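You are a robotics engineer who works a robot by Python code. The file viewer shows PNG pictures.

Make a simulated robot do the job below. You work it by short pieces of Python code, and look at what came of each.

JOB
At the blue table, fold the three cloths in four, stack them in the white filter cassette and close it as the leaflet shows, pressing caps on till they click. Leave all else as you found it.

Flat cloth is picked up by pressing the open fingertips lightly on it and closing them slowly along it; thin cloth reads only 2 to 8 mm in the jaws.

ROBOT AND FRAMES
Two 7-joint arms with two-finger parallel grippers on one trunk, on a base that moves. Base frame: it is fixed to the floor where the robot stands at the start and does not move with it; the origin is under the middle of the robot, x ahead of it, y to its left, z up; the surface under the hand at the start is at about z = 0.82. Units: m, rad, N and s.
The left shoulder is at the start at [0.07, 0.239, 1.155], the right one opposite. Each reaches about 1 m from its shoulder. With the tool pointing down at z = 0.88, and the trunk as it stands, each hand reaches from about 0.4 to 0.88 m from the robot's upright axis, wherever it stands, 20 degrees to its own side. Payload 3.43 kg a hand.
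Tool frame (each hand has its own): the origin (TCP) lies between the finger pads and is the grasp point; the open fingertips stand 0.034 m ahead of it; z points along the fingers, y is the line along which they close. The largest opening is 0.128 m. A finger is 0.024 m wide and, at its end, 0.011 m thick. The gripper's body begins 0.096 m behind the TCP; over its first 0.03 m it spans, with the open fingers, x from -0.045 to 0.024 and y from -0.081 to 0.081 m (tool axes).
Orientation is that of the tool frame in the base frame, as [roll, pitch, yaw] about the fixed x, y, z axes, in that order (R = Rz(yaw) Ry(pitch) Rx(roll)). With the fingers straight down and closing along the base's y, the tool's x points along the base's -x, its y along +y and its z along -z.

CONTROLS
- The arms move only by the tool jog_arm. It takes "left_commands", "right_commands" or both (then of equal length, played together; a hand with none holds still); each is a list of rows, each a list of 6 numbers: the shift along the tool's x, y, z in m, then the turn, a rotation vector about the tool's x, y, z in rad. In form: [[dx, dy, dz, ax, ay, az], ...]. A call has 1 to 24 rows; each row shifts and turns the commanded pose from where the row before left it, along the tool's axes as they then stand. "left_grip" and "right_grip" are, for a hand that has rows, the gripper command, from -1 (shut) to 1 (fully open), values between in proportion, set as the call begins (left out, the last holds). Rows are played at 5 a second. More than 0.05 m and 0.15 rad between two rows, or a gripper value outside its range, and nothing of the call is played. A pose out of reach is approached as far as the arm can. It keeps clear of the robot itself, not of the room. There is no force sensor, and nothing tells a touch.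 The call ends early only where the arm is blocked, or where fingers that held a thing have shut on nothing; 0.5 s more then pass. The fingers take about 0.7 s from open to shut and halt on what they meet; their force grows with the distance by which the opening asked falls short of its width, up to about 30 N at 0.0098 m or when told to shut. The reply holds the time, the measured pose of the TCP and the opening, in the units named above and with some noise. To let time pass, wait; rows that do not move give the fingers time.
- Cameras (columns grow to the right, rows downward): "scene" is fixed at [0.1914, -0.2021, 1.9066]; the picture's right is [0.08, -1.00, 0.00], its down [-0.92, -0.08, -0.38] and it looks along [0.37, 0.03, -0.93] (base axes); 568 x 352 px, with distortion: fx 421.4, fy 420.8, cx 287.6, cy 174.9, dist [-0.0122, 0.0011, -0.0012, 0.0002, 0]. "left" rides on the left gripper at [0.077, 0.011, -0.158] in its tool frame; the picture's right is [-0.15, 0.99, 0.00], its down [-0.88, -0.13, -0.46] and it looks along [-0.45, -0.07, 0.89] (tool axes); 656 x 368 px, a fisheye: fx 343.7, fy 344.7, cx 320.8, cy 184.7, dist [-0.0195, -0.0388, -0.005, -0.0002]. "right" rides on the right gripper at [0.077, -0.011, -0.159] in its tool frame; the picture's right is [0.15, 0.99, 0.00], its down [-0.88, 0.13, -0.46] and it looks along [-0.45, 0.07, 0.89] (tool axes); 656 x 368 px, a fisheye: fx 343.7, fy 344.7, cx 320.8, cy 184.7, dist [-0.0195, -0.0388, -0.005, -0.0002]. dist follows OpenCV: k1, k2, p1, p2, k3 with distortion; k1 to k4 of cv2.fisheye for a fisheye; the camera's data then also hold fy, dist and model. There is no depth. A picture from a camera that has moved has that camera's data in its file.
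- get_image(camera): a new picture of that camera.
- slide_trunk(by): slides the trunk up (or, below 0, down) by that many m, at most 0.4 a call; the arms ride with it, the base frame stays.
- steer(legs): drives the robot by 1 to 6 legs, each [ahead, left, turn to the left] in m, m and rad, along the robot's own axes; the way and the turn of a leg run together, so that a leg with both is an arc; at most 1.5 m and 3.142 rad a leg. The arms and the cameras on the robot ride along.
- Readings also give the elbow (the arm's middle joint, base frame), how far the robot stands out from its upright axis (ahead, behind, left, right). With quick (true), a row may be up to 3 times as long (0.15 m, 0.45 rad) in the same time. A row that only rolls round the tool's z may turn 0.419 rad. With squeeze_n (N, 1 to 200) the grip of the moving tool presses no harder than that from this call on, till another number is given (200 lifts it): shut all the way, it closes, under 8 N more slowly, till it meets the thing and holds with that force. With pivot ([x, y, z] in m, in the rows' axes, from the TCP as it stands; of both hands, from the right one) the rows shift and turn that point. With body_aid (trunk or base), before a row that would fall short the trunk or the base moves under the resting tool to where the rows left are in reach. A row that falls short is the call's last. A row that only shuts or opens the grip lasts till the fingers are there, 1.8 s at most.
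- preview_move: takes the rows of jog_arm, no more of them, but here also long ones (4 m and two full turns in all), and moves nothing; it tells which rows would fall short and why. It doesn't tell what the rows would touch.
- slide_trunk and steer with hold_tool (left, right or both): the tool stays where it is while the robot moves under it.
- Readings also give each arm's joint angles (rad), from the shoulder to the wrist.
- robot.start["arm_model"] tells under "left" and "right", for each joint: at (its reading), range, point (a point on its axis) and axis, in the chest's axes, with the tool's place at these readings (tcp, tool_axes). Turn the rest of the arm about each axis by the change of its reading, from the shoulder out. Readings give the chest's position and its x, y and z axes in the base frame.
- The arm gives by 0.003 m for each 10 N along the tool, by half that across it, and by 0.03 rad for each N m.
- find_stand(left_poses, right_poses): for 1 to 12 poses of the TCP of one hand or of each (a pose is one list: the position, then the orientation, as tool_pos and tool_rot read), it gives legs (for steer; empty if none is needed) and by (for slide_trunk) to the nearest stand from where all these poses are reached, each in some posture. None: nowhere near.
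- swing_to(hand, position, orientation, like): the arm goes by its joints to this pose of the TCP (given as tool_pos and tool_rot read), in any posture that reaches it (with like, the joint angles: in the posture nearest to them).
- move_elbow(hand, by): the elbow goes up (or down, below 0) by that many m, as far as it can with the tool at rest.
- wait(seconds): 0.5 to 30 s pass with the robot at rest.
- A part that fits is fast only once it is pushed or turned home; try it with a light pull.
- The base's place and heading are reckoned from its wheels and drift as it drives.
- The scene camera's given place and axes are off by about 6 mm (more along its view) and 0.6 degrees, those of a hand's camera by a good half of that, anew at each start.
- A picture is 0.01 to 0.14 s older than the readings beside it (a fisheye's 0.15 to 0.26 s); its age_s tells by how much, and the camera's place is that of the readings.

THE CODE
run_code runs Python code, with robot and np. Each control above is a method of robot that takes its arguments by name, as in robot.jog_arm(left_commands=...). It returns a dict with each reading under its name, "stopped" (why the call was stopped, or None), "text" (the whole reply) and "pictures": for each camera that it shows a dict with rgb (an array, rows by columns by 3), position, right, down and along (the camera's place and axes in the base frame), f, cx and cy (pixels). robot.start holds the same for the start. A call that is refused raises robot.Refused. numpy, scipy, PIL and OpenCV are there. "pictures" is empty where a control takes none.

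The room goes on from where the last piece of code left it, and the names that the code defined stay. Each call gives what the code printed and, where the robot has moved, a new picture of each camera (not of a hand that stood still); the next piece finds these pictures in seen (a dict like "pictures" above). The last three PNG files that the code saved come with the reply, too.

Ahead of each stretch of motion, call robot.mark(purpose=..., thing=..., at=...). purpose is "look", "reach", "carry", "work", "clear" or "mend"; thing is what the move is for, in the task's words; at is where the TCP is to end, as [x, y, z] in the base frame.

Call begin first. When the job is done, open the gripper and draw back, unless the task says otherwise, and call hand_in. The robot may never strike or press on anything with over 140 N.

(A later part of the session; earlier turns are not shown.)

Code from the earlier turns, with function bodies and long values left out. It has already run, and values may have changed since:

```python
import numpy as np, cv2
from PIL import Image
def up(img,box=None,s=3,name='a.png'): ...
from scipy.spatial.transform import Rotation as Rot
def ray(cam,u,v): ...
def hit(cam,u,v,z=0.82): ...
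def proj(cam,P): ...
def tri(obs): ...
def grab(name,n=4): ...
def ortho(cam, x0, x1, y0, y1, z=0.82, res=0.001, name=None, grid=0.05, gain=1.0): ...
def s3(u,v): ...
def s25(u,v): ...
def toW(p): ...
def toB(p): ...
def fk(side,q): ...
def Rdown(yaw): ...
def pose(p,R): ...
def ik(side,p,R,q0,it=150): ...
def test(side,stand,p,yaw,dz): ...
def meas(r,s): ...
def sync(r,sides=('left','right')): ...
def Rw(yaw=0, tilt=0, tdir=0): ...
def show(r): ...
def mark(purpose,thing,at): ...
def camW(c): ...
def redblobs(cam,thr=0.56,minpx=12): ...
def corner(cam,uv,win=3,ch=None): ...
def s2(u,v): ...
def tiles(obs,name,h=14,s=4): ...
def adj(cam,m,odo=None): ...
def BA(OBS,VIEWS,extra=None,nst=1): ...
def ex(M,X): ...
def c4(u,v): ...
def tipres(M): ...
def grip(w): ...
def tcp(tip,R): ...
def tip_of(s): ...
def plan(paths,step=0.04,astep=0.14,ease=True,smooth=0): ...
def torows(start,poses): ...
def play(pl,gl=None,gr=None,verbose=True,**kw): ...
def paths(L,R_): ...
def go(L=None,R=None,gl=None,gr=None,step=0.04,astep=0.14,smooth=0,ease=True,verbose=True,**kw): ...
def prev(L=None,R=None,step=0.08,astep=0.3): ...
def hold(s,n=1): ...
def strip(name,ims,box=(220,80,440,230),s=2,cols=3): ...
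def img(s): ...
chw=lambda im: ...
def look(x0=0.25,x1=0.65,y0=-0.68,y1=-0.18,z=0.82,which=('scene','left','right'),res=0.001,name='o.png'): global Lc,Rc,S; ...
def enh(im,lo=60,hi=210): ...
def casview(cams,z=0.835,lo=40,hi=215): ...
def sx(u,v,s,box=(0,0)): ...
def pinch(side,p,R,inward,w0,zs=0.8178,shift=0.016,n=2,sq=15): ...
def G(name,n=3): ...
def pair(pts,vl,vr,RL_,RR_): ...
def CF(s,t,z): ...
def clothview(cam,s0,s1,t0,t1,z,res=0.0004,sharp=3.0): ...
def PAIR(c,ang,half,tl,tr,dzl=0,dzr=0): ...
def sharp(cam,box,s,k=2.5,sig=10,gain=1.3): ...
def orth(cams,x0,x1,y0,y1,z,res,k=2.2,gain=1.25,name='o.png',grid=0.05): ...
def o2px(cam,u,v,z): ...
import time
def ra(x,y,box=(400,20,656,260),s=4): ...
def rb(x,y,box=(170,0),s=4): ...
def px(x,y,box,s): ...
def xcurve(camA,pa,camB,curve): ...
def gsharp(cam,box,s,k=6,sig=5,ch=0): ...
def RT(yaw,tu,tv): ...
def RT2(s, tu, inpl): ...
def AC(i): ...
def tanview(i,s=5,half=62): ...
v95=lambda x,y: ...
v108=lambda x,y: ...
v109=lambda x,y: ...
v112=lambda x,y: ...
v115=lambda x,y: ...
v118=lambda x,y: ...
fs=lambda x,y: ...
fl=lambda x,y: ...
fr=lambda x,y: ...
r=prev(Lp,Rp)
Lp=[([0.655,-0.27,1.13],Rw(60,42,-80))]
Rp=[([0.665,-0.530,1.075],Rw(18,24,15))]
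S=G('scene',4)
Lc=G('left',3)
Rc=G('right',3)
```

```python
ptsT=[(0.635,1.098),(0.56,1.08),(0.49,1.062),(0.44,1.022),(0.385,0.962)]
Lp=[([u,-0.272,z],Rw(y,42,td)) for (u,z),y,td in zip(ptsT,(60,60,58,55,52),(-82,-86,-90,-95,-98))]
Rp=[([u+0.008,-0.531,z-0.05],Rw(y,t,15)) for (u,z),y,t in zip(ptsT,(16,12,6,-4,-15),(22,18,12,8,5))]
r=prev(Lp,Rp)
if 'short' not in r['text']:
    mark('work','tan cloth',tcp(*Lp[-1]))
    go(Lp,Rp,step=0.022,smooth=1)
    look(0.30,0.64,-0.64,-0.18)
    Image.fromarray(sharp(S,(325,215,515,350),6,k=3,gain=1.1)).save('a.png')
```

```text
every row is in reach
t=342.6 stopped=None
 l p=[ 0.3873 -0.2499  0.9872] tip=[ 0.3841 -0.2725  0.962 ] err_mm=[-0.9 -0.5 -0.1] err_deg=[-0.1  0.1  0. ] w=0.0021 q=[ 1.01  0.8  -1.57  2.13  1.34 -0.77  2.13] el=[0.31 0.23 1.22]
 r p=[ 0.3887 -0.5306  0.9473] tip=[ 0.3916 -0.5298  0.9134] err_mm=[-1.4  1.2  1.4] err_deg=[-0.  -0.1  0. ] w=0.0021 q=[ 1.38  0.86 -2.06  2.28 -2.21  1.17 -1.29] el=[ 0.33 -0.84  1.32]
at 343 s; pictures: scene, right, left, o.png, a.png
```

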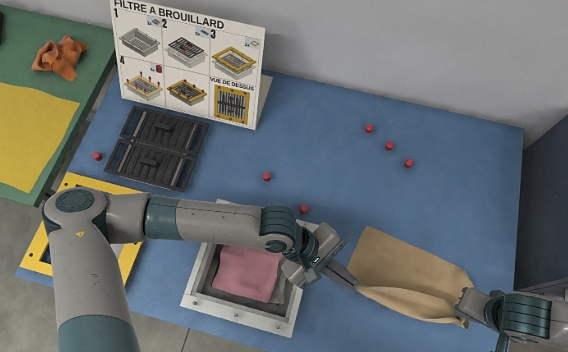

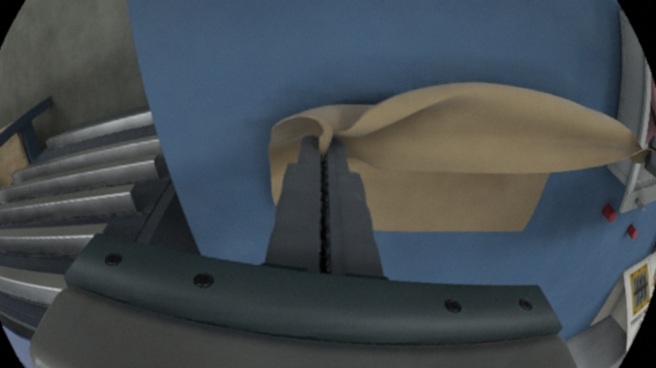

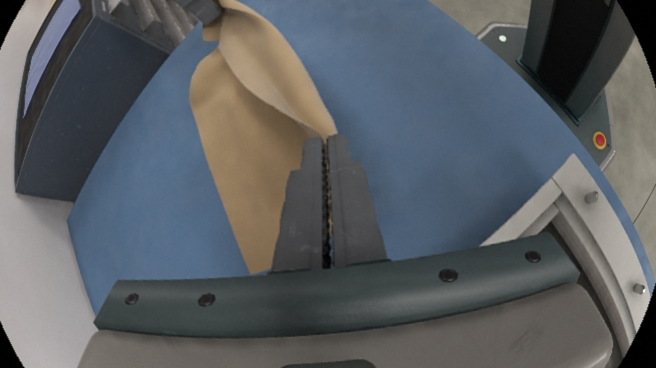

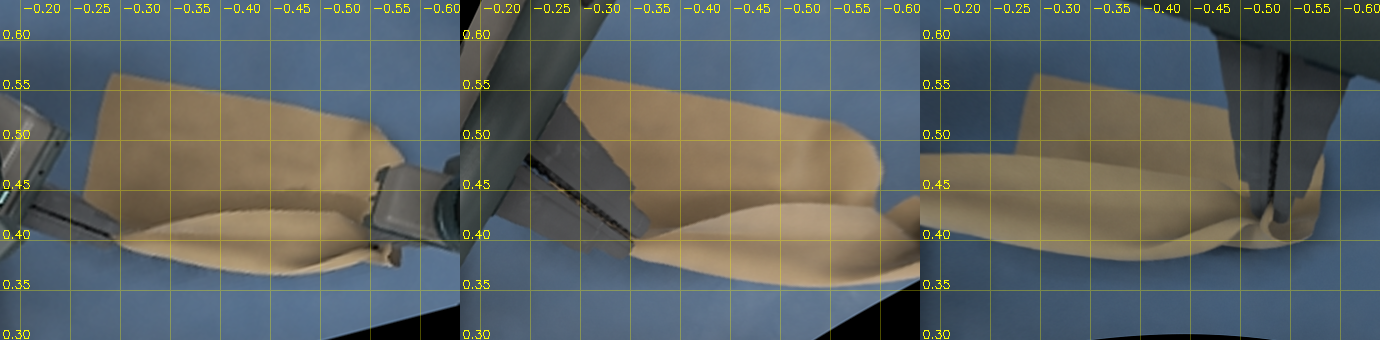

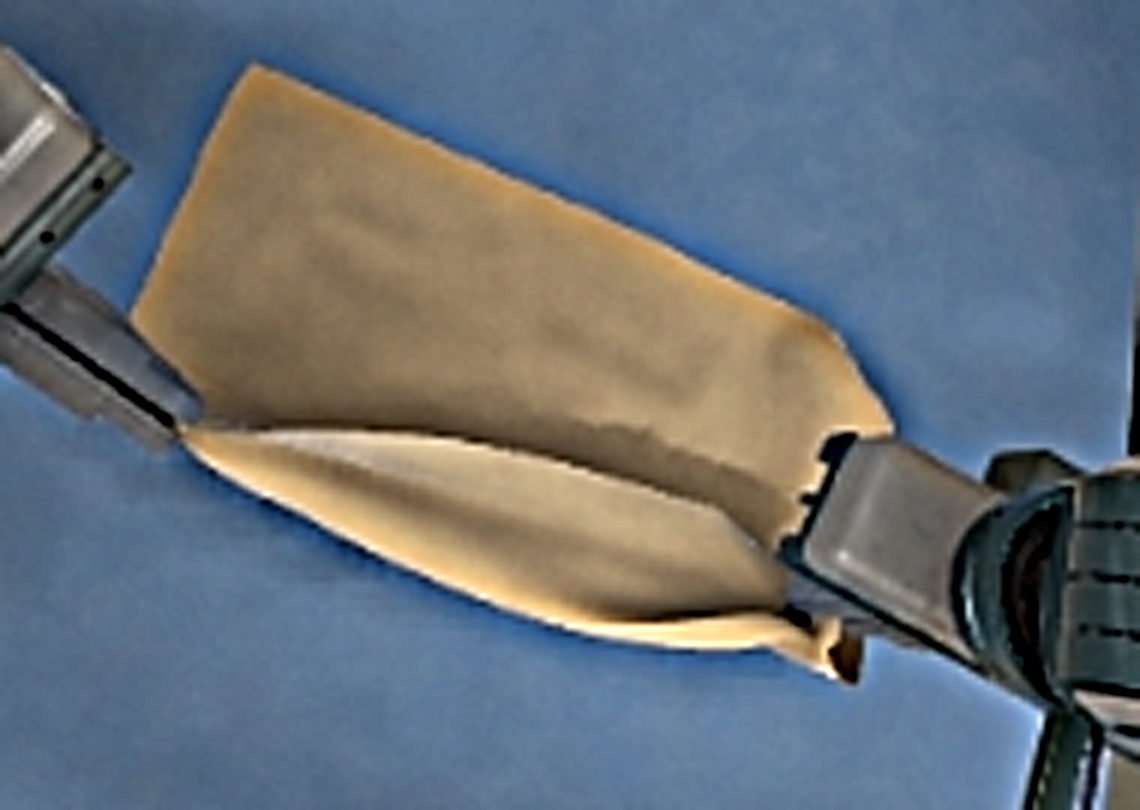

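```python
BL=hit(S,*px(252,62,(325,215),6),z=0.82); print(BL, hit(Rc,523,231,z=0.82))
ang=214; inw=np.array([np.cos(np.radians(ang)),np.sin(np.radians(ang)),0]); Rg=Rw(ang-270,0,0)
Lp=[([0.355,-0.265,0.93],Rw(30,28,-85))]; Rp=[([0.365,-0.535,0.865],Rw(-25,4,15))]
Lp2=[([0.345,-0.26,0.925],Rw(10,20,-70)),([0.335,-0.258,0.92],Rw(-10,15,-50)),([0.33,-0.255,0.92],Rw(-30,12,-30))]
Rp2=[([0.365,-0.555,0.91],Rw(-28,4,15)),([0.47,-0.46,0.95],Rw(-42,3,30)),([0.545,-0.325,0.91],Rg)]
r=prev(Lp+Lp2,Rp+Rp2)
if 'short' not in r['text']:
    mark('mend','tan cloth',tcp(*Rp[-1]))
    go(Lp,Rp,step=0.025,verbose=False)
    play({'right':hold('right',1)},None,0.03,verbose=False)
    mark('reach','tan cloth corner',tcp([0.545,-0.307,0.82],Rg))
    go(Lp2,Rp2,None,0.052,step=0.035,smooth=1)
    look(0.28,0.64,-0.64,-0.18)
    Image.fromarray(sharp(Rc,(130,0,530,280),3,k=2.5,gain=1.4)).save('a.png')
```

```text
[ 0.56771169 -0.29175258  0.82      ] [ 0.56827601 -0.29280993  0.82      ]
every row is in reach
t=348.3 stopped=None
 l p=[ 0.3229 -0.2522  0.9541] tip=[ 0.329  -0.2556  0.9208] err_mm=[-1.  -0.7  0.8] err_deg=[0.1 0.1 0.3] w=0.0021 q=[ 1.26  0.36 -2.02  2.37  0.75 -1.43  1.64] el=[0.43 0.07 1.26]
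 r p=[ 0.5445 -0.3238  0.9457] tip=[ 0.5445 -0.3237  0.9117] err_mm=[-0.5  1.2  1.7] err_deg=[ 0.1 -0.  -0.3] w=0.0522 q=[ 1.34  0.3  -1.82  1.6  -1.82  1.27 -0.79] el=[ 0.44 -0.63  1.29]
at 348 s; pictures: scene, right, left, o.png, a.png
```

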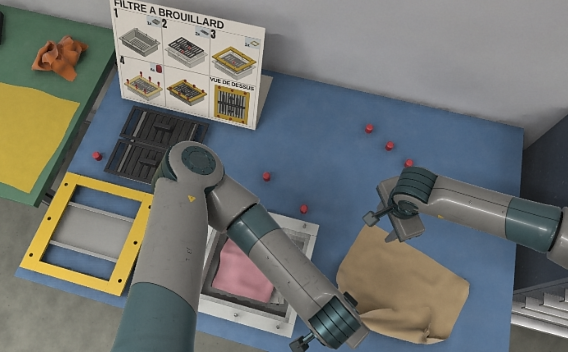

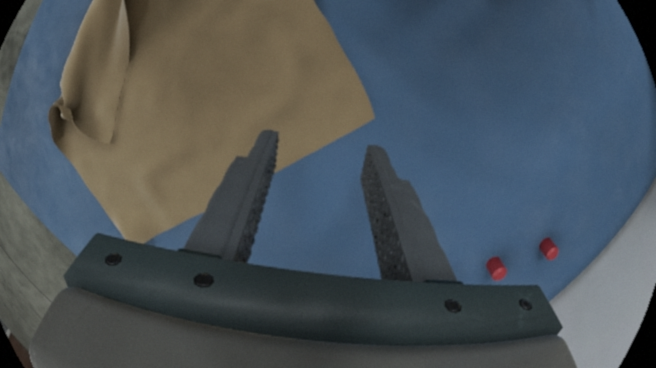

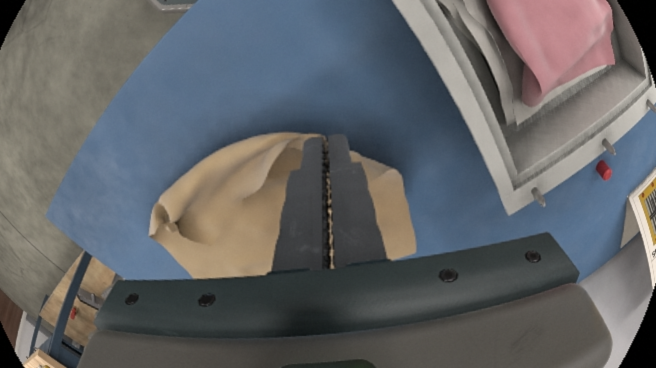

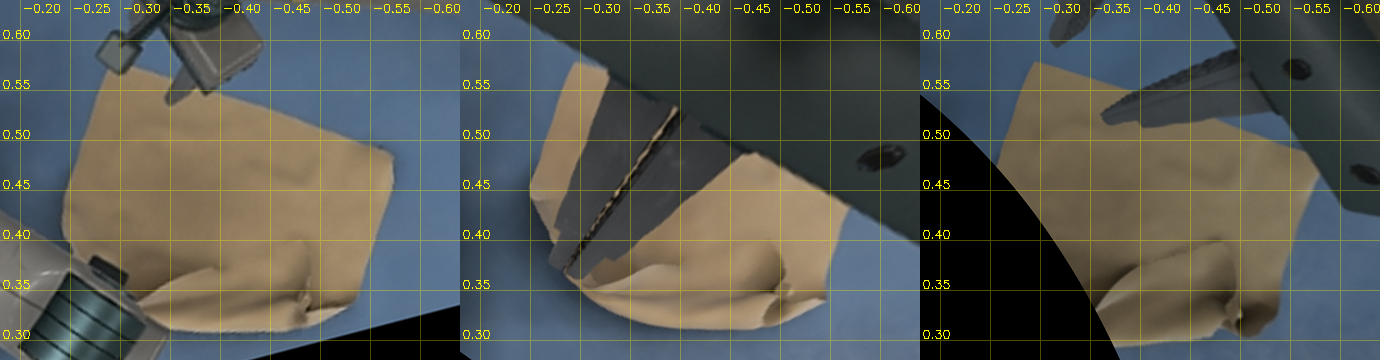

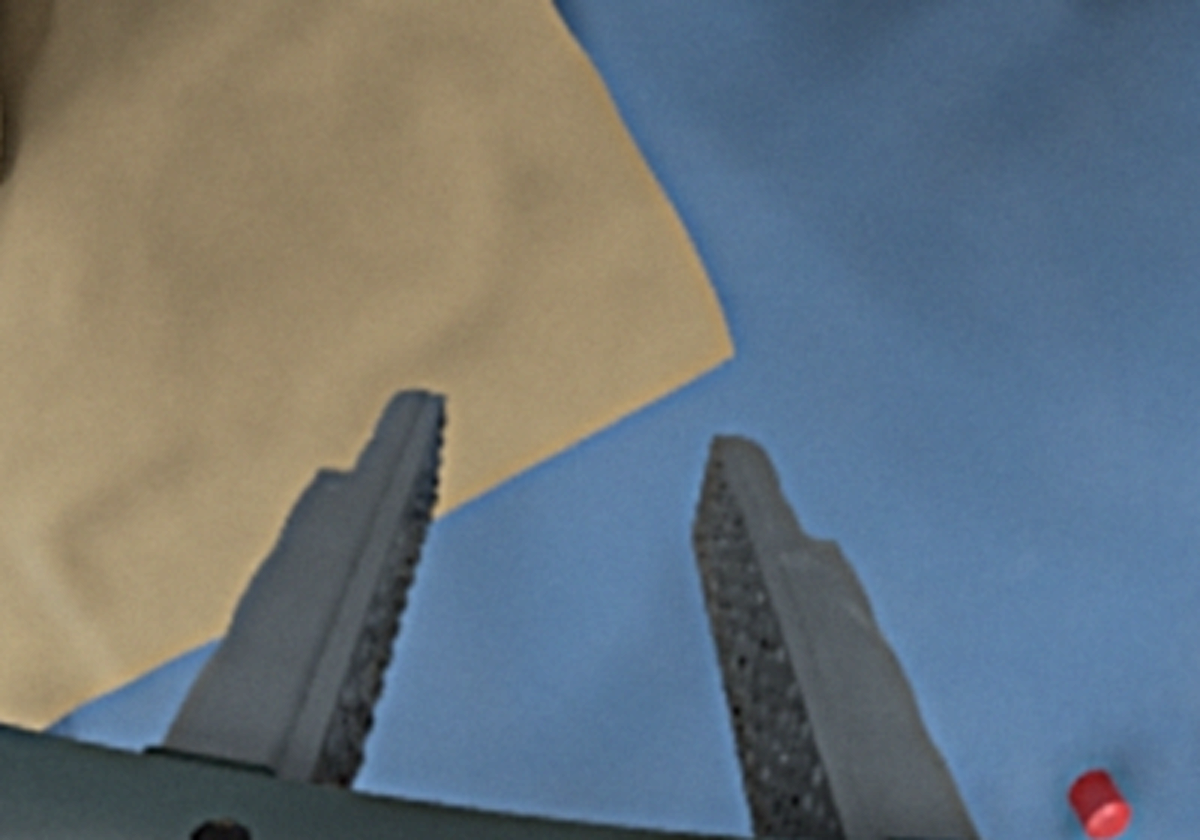

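```python
Rc=G('right',8);Lc=G('left',8);S=G('scene',8)
Image.fromarray(np.hstack([sharp(Rc,(35,40,145,170),7,k=2.5,gain=1.7),sharp(Lc,(135,150,245,280),7,k=2.5,gain=1.1)])).save('a.png')
Image.fromarray(sharp(S,(350,270,480,352),9,k=2.5,gain=1.1)).save('b.png')
```

```text
at 348 s; pictures: a.png, b.png
```

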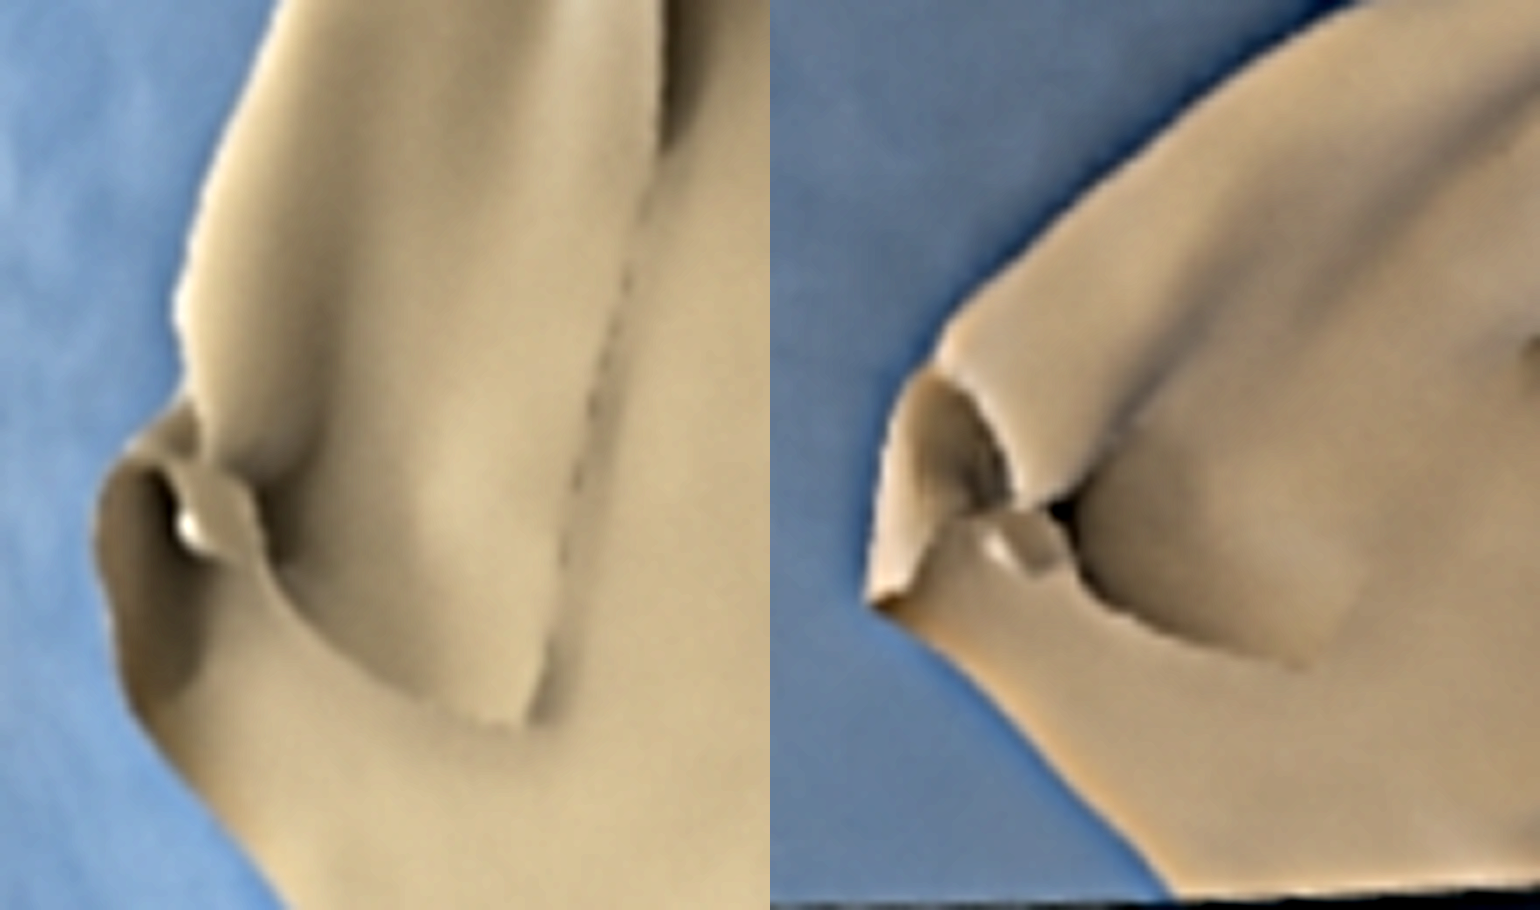

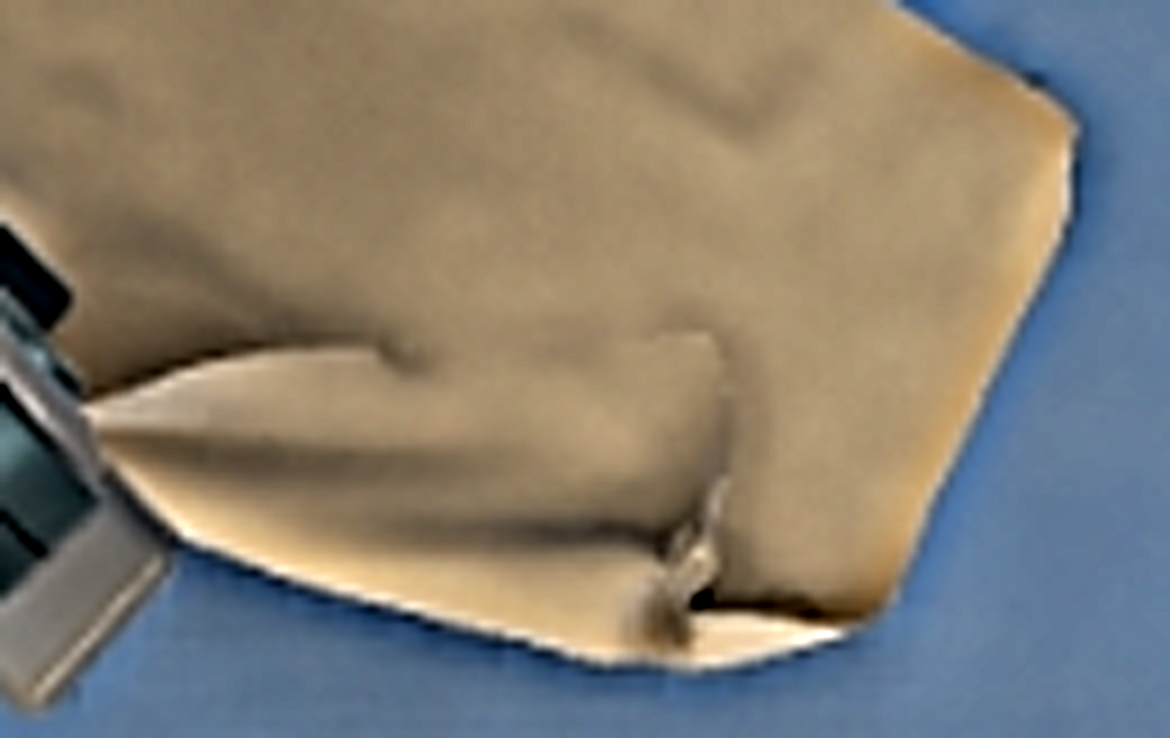

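```python
BL=hit(Rc,*px(735,355,(130,0),3),z=0.819); print(BL,hit(Lc,415,254,z=0.819))
ang=207; inw=np.array([np.cos(np.radians(ang)),np.sin(np.radians(ang)),0]); Rg=Rw(ang-270,0,0)
c=np.array([BL[0],BL[1],0.8178])+inw*0.0225
mark('reach','tan cloth corner',tcp(c,Rg))
go(None,[(c+[0,0,0.04],Rg)],None,0.052,verbose=False)
ims=pinch('right',c,Rg,inw,0.052,zs=0.8178,shift=0.005)
time.sleep(0.3)
p=np.array([0.545,-0.345,0.91])
mark('carry','tan cloth',tcp(p,Rg))
go([([0.335,-0.256,0.93],Rw(-33,12,-30)),([0.345,-0.257,0.95],Rw(-40,14,-35))],[(c+[-0.008,-0.006,0.03],Rg),(p,Rw(-75,8,170))],step=0.022,smooth=1)
ims.append(img('right'))
Image.fromarray(np.hstack([i[30:230,220:430] for i in ims])).resize((1575,300)).save('a.png')
```

```text
[ 0.57969638 -0.29444237  0.819     ] [ 0.58265517 -0.29685644  0.819     ]
t=350.7 stopped=None
 l p=[ 0.3228 -0.252   0.9537] tip=[ 0.3288 -0.2555  0.9204] err_mm=[-1.1 -0.5  0.4] err_deg=[-0.   0.1  0.3] w=0.0021 q=[ 1.26  0.36 -2.02  2.37  0.75 -1.43  1.64] el=[0.43 0.07 1.26]
 r p=[ 0.5593 -0.3036  0.855 ] tip=[ 0.5592 -0.3036  0.821 ] err_mm=[-0.3  1.1  3.2] err_deg=[ 0.1  0.1 -0.2] w=0.0522 q=[ 1.2   0.19 -1.84  1.35 -1.88  1.17 -0.78] el=[ 0.43 -0.59  1.23]
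t=353.4 stopped=None
 l p=[ 0.3229 -0.252   0.9535] tip=[ 0.3289 -0.2555  0.9202] err_mm=[-1.  -0.5  0.2] err_deg=[-0.   0.1  0.3] w=0.0021 q=[ 1.26  0.36 -2.02  2.37  0.75 -1.43  1.64] el=[0.43 0.07 1.26]
 r p=[ 0.5555 -0.3053  0.855 ] tip=[ 0.5555 -0.3054  0.821 ] err_mm=[0.4 1.7 3.2] err_deg=[-0.2  0.1  0. ] w=0.0021 q=[ 1.2   0.2  -1.84  1.36 -1.88  1.18 -0.77] el=[ 0.43 -0.59  1.23]
t=355.4 stopped=None
 l p=[ 0.3368 -0.2532  0.983 ] tip=[ 0.3436 -0.2578  0.95  ] err_mm=[-1.5 -0.9  0. ] err_deg=[ 0.  -0.1  0.3] w=0.0021 q=[ 1.35  0.37 -2.03  2.4   0.77 -1.38  1.5 ] el=[0.44 0.07 1.29]
 r p=[ 0.5492 -0.3446  0.945 ] tip=[ 0.5446 -0.3438  0.9113] err_mm=[-0.5  1.3  1.3] err_deg=[-0.  -0.1  0.1] w=0.0021 q=[ 1.3   0.33 -1.75  1.5  -1.68  1.32 -0.64] el=[ 0.44 -0.64  1.28]
at 355 s; pictures: scene, right, left, a.png
```

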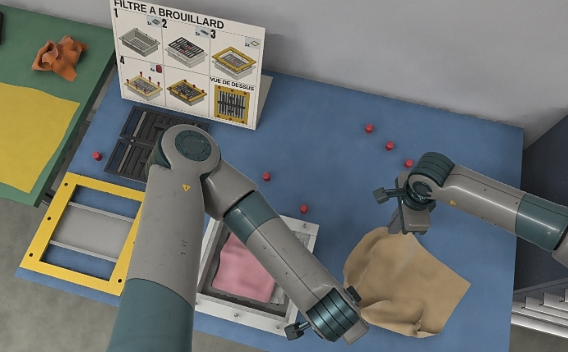

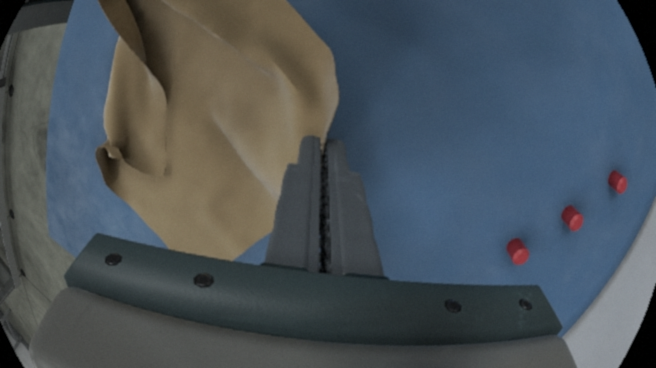

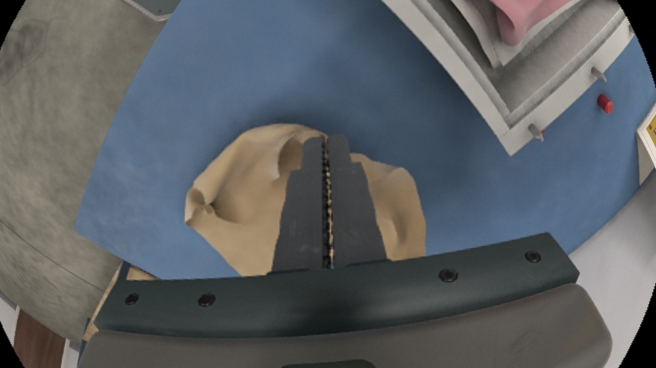

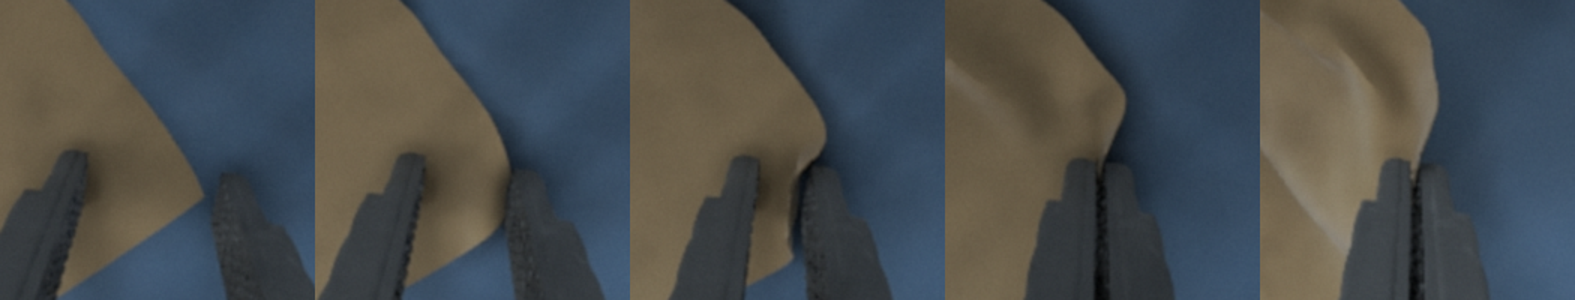

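```python
Lp=[([0.40,-0.265,1.04],Rw(-58,18,-55)),([0.47,-0.272,1.13],Rw(-75,24,-75)),([0.53,-0.278,1.19],Rw(-88,28,-90))]
Rp=[([0.555,-0.435,1.03],Rw(-85,14,130)),([0.55,-0.495,1.125],Rw(-90,25,105)),([0.53,-0.522,1.19],Rw(-90,35,90))]
r=prev(Lp,Rp)
if 'short' not in r['text']:
    mark('carry','tan cloth',tcp(*Lp[-1]))
    go(Lp,Rp,step=0.032,astep=0.13,smooth=1)
    time.sleep(1.0)
    S=G('scene',4);Lc=G('left',3);Rc=G('right',3)
    Image.fromarray(sharp(S,(340,150,568,310),5,k=3,gain=1.1)).save('a.png')
    Image.fromarray(sharp(Lc,(150,0,490,300),3,k=3,gain=1.05)).save('b.png')
    Image.fromarray(sharp(Rc,(170,0,510,260),3,k=3,gain=1.4)).save('c.png')
```

```text
every row is in reach
t=359.1 stopped=None
 l p=[ 0.5284 -0.2629  1.2207] tip=[ 0.5285 -0.2789  1.1907] err_mm=[-1.6 -0.9  0.7] err_deg=[-0.1 -0.2  0. ] w=0.0021 q=[ 1.8   0.61 -1.78  1.94  1.86 -0.96 -0.29] el=[0.4  0.16 1.47]
 r p=[ 0.529  -0.5423  1.2191] tip=[ 0.529  -0.5227  1.1913] err_mm=[-1.  -0.8  1.2] err_deg=[ 0.1  0.2 -0.2] w=0.0021 q=[ 1.44  1.07 -1.35  1.89 -1.17  1.25 -0.8 ] el=[ 0.27 -0.9   1.38]
at 361 s; pictures: scene, right, left, a.png, b.png, c.png
```

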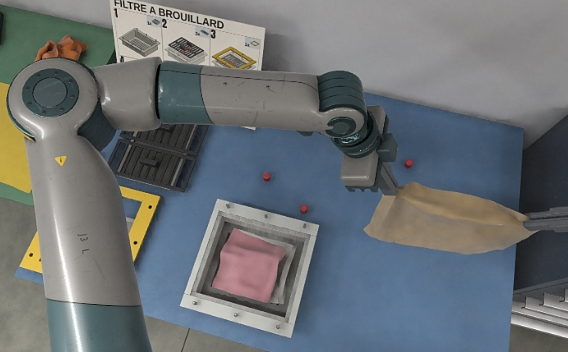

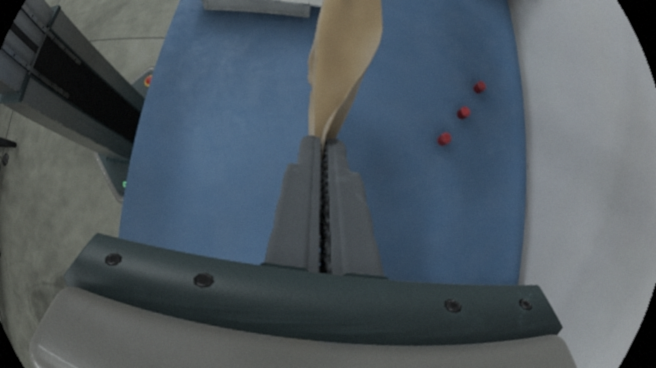

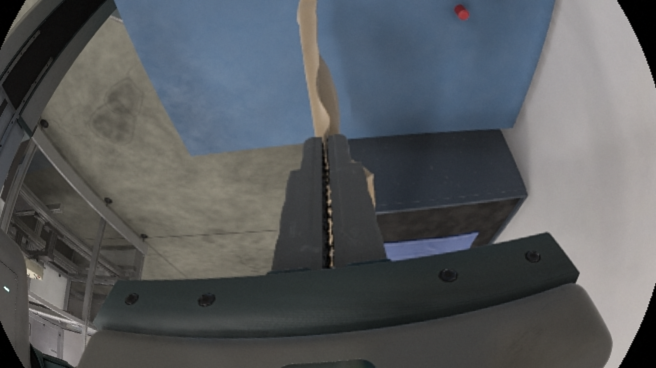

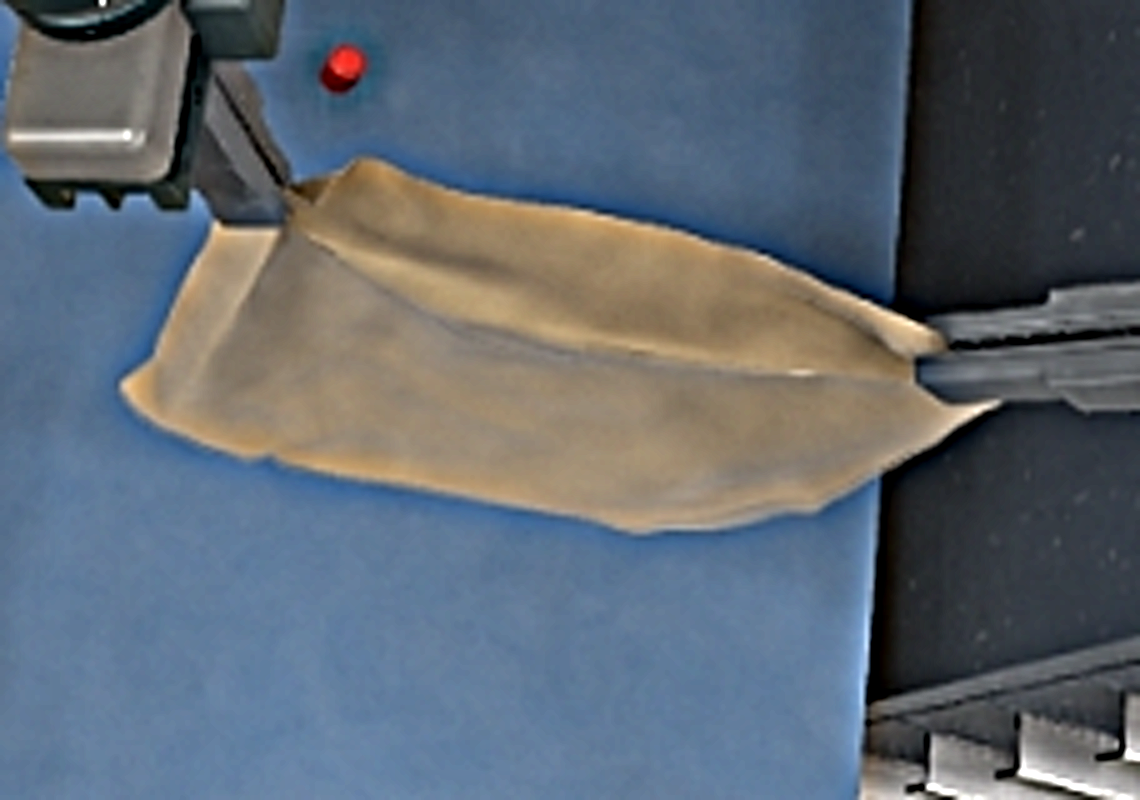

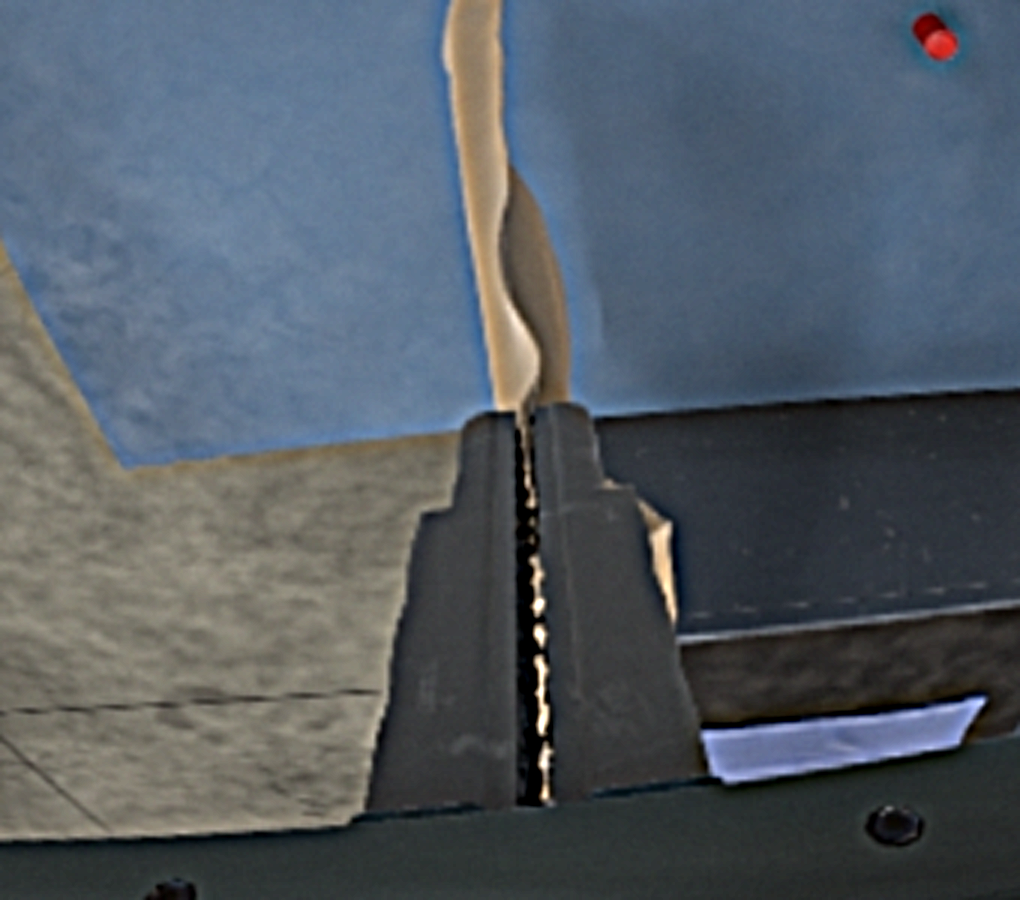

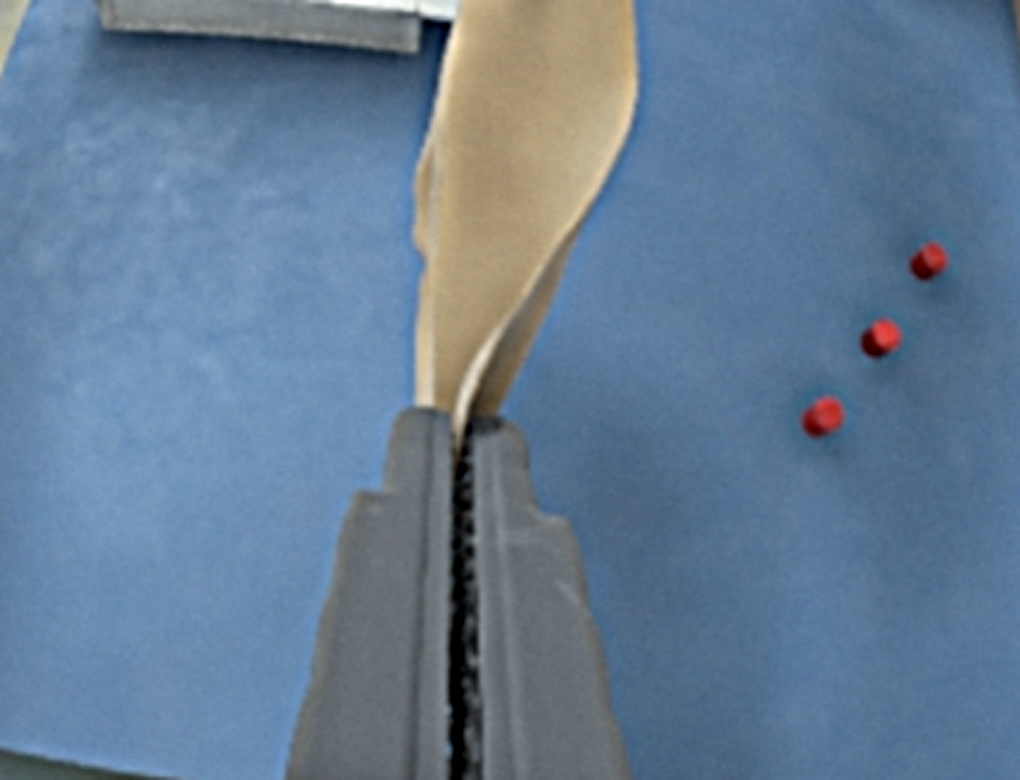

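```python
Lp=[([0.60,-0.271,1.135],Rw(-88,30,-90))]
Rp=[([0.60,-0.529,1.135],Rw(-90,38,90))]
mark('carry','tan cloth',tcp(*Lp[-1]))
go(Lp,Rp,step=0.02)
time.sleep(0.7)
S=G('scene',4);Lc=G('left',3);Rc=G('right',3)
Image.fromarray(sharp(S,(340,130,568,290),5,k=3,gain=1.1)).save('a.png')
Image.fromarray(np.hstack([sharp(Lc,(250,0,420,250),3,k=3,gain=1.05),sharp(Rc,(250,0,420,250),3,k=3,gain=1.4)])).save('b.png')
```

```text
t=362.7 stopped=None
 l p=[ 0.5989 -0.2541  1.164 ] tip=[ 0.5989 -0.271   1.1345] err_mm=[-1.1 -0.1 -0.4] err_deg=[0.1 0.1 0.2] w=0.0021 q=[ 1.66  0.57 -1.78  1.7   1.9  -0.94 -0.52] el=[0.42 0.15 1.42]
 r p=[ 0.5987 -0.5488  1.1636] tip=[ 0.5987 -0.5278  1.1368] err_mm=[-1.3  1.2  1.8] err_deg=[-0.   0.1 -0.2] w=0.0021 q=[ 1.36  0.96 -1.37  1.63 -1.14  1.22 -1.02] el=[ 0.3  -0.87  1.35]
at 365 s; pictures: scene, right, left, a.png, b.png
```

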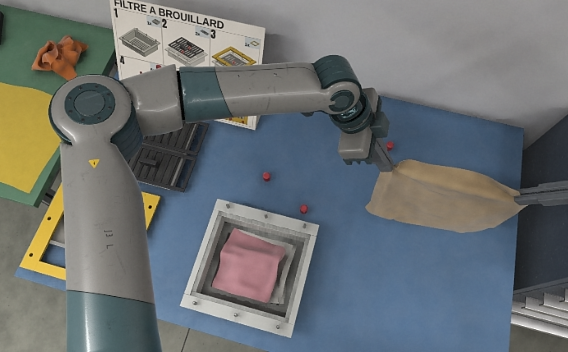

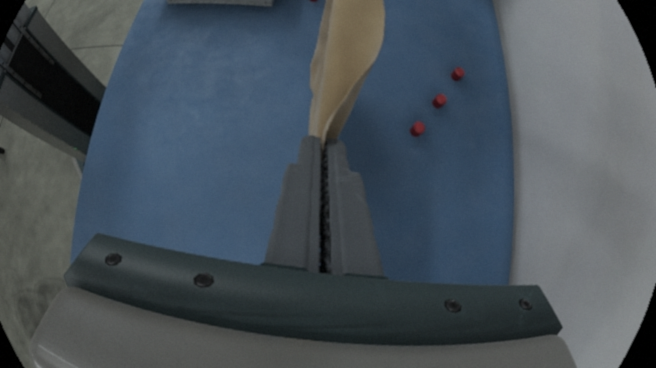

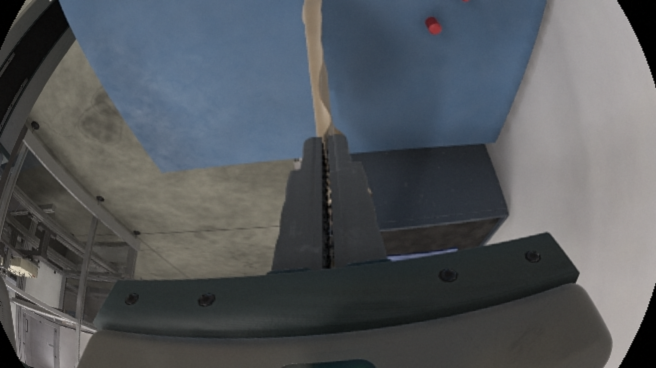

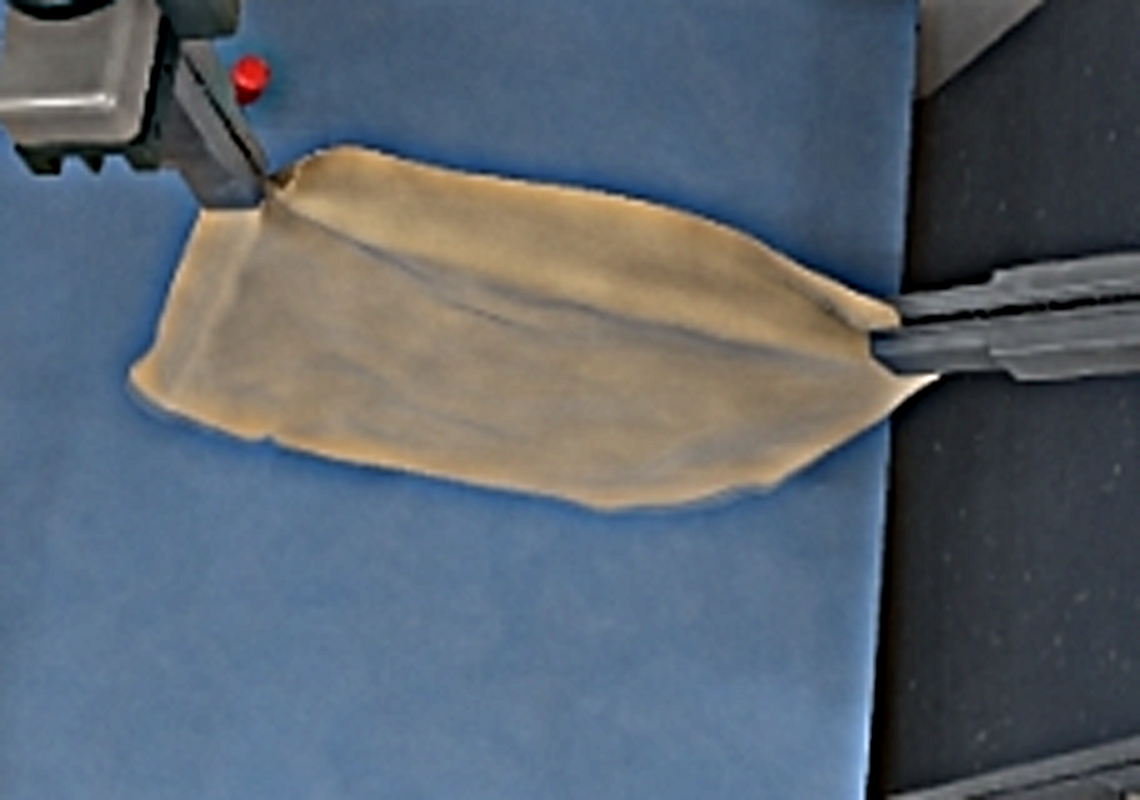

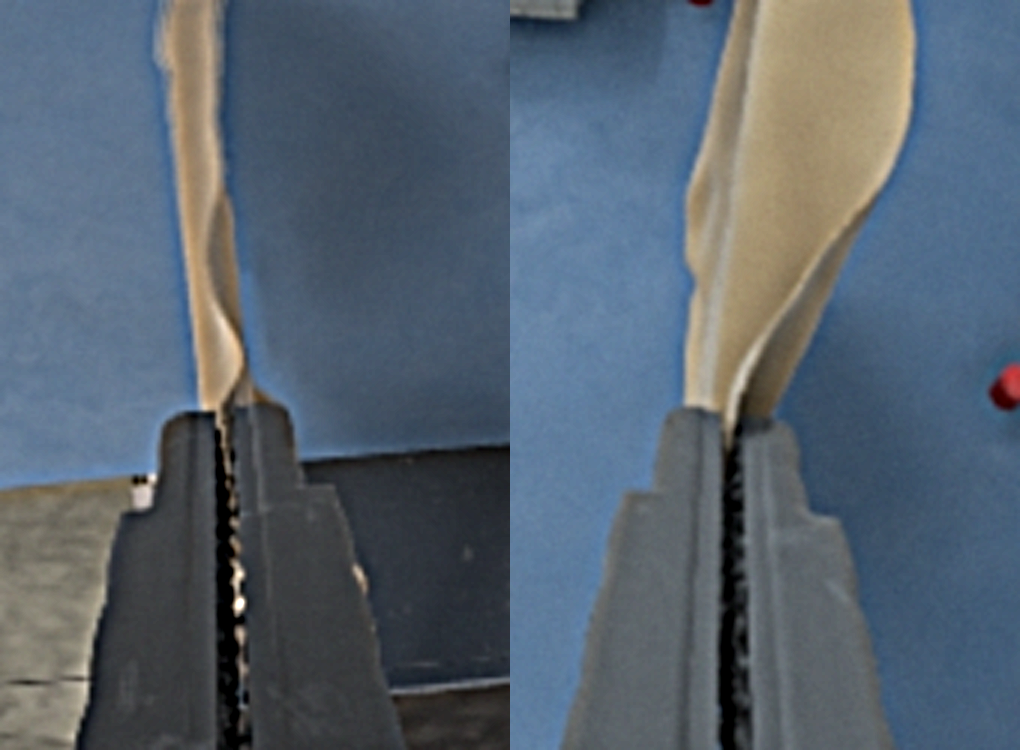

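```python
ptsT=[(0.588,1.098),(0.535,1.072),(0.475,1.037),(0.385,0.952)]
Lp,Rp=pair(ptsT,-0.272,-0.528,Rw(-88,30,-90),Rw(-90,38,90))
r=prev(Lp,Rp)
if 'short' not in r['text']:
    mark('work','tan cloth',tcp(*Lp[-1]))
    go(Lp,Rp,step=0.02,smooth=1)
    look(0.30,0.64,-0.64,-0.18)
    Image.fromarray(sharp(S,(325,205,515,345),6,k=3,gain=1.1)).save('a.png')
```

```text
every row is in reach
t=369.0 stopped=None
 l p=[ 0.384  -0.256   0.9819] tip=[ 0.384  -0.273   0.9525] err_mm=[-1.  -1.   0.5] err_deg=[-0.   0.1  0.1] w=0.0021 q=[ 1.36  0.65 -2.    2.22  0.99 -0.74  0.21] el=[0.39 0.18 1.31]
 r p=[ 0.3838 -0.5478  0.9808] tip=[ 0.3839 -0.5269  0.954 ] err_mm=[-1.2  1.1  2. ] err_deg=[-0.1 -0.  -0.3] w=0.0021 q=[ 0.98  1.24 -1.57  2.12 -1.49  0.72 -0.93] el=[ 0.18 -0.93  1.3 ]
at 369 s; pictures: scene, right, left, o.png, a.png
```

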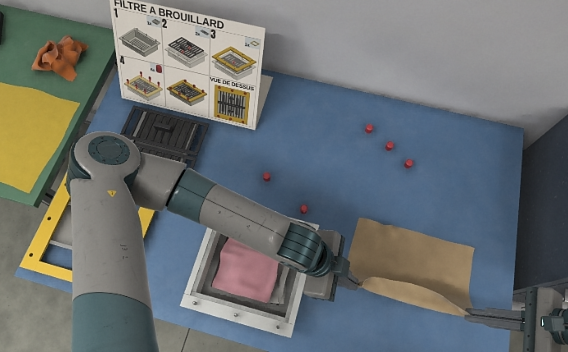

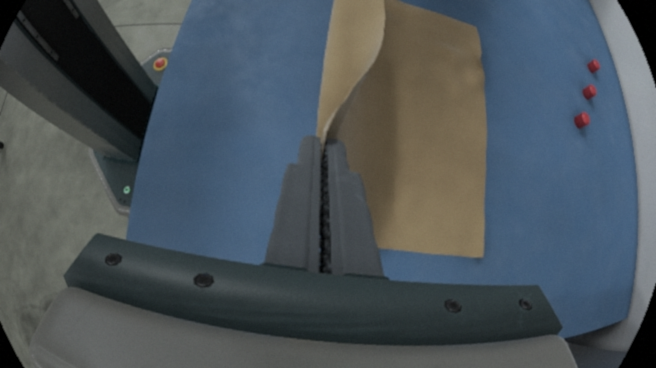

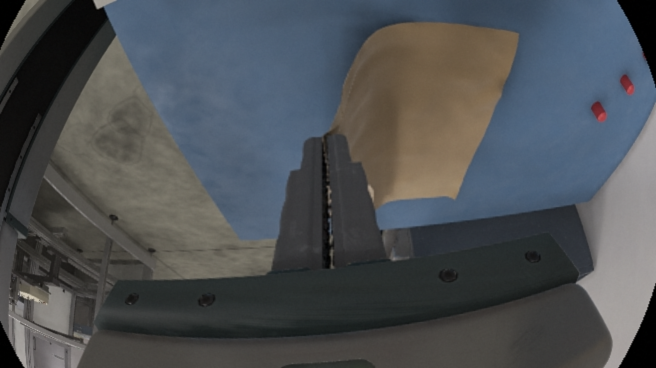

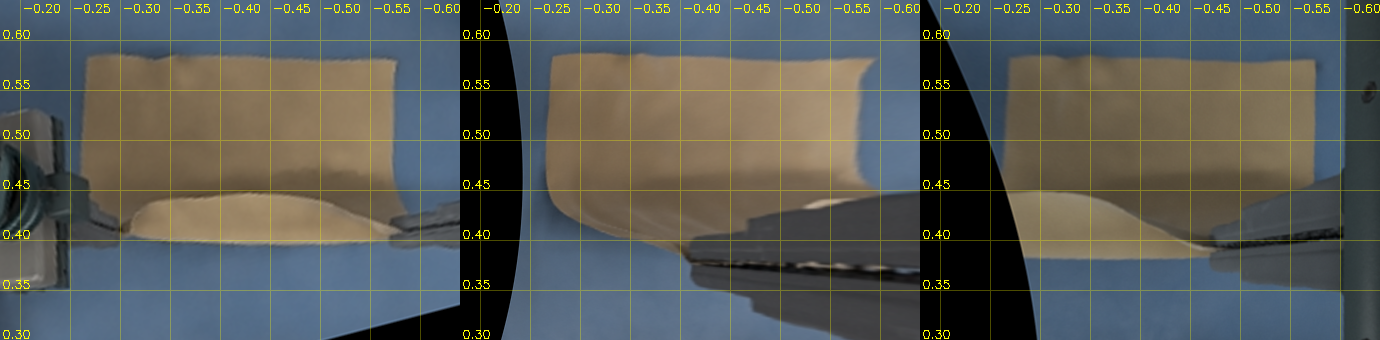

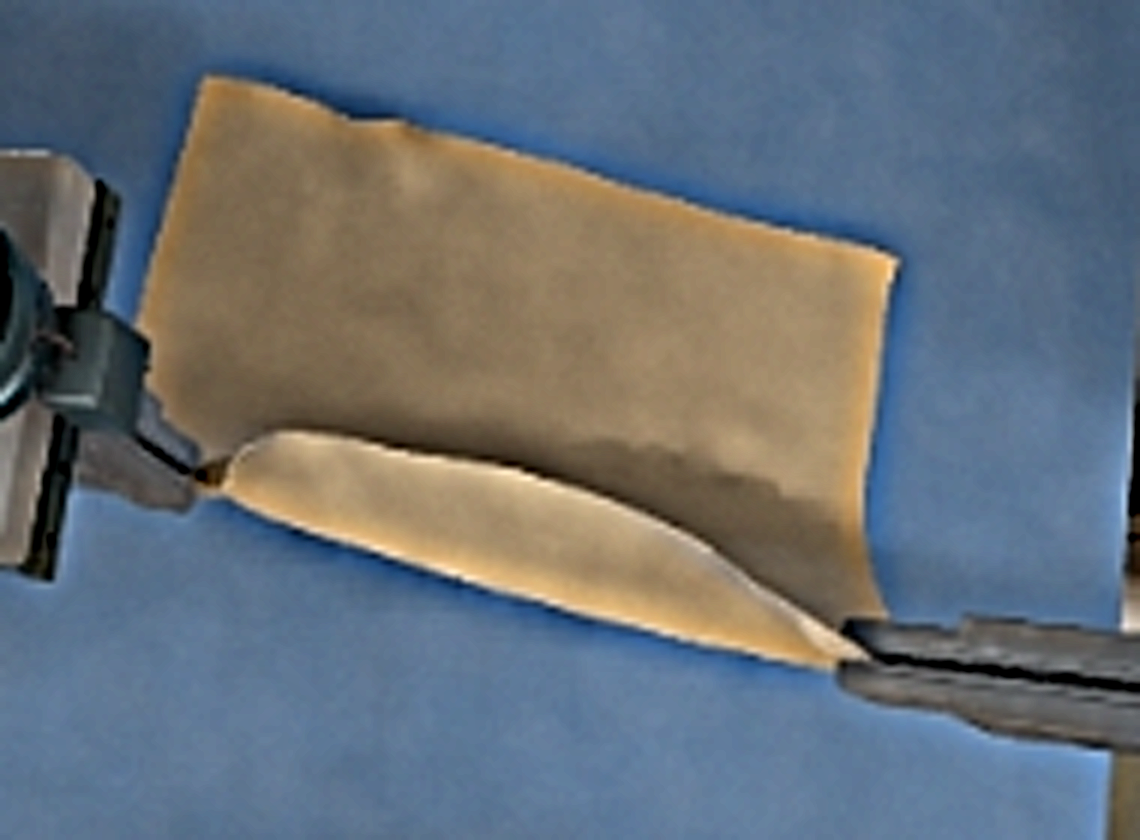

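```python
arc=[(0.44,0.942,-5),(0.495,0.915,-12),(0.532,0.888,-18),(0.546,0.868,-22)]
Lp=[([u,v,z],Rot.from_rotvec(np.array([0,1,0])*np.radians(-t)).as_matrix()@Rw(-88,30,-90)) for (u,z,t),v in zip(arc,(-0.274,-0.276,-0.278,-0.278))]
Rp=[([u-0.002,v,z],Rot.from_rotvec(np.array([0,1,0])*np.radians(-t)).as_matrix()@Rw(-90,a,90)) for (u,z,t),v,a in zip(arc,(-0.530,-0.532,-0.534,-0.534),(37,36,35,34))]
r=prev(Lp,Rp)
for s,P in (('left',Lp),('right',Rp)):
    t,R=P[-1]; t=np.array(t); print(s,'wrist',np.round(t-0.27*R[:,2],3),'cam',np.round(t-0.192*R[:,2]+0.077*R[:,0],3))
if 'short' not in r['text']:
    mark('work','tan cloth',tcp(*Lp[-1]))
    go(Lp,Rp,step=0.02,astep=0.09,smooth=1)
    look(0.38,0.64,-0.62,-0.19,z=0.828)
    Image.fromarray(sharp(S,(325,195,515,330),6,k=3,gain=1.1)).save('a.png')
```

```text
every row is in reach
left wrist [ 0.634 -0.143  1.085] cam [ 0.591 -0.115  0.988]
right wrist [ 0.628 -0.685  1.076] cam [ 0.62  -0.578  1.056]
t=371.9 stopped=None
 l p=[ 0.5549 -0.261   0.8958] tip=[ 0.544  -0.2782  0.8685] err_mm=[-2.2 -0.   0.5] err_deg=[-0.3 -0.3  0.2] w=0.0021 q=[ 1.22  0.39 -1.84  1.22  2.12 -0.98 -0.9 ] el=[0.42 0.08 1.25]
 r p=[ 0.5535 -0.5523  0.8965] tip=[ 0.543  -0.5334  0.8703] err_mm=[-1.   0.7  2.4] err_deg=[-0.3 -0.1 -0. ] w=0.0021 q=[ 1.06  0.72 -1.54  1.16 -1.08  1.26 -1.25] el=[ 0.34 -0.79  1.23]
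at 372 s; pictures: scene, right, left, o.png, a.png
```

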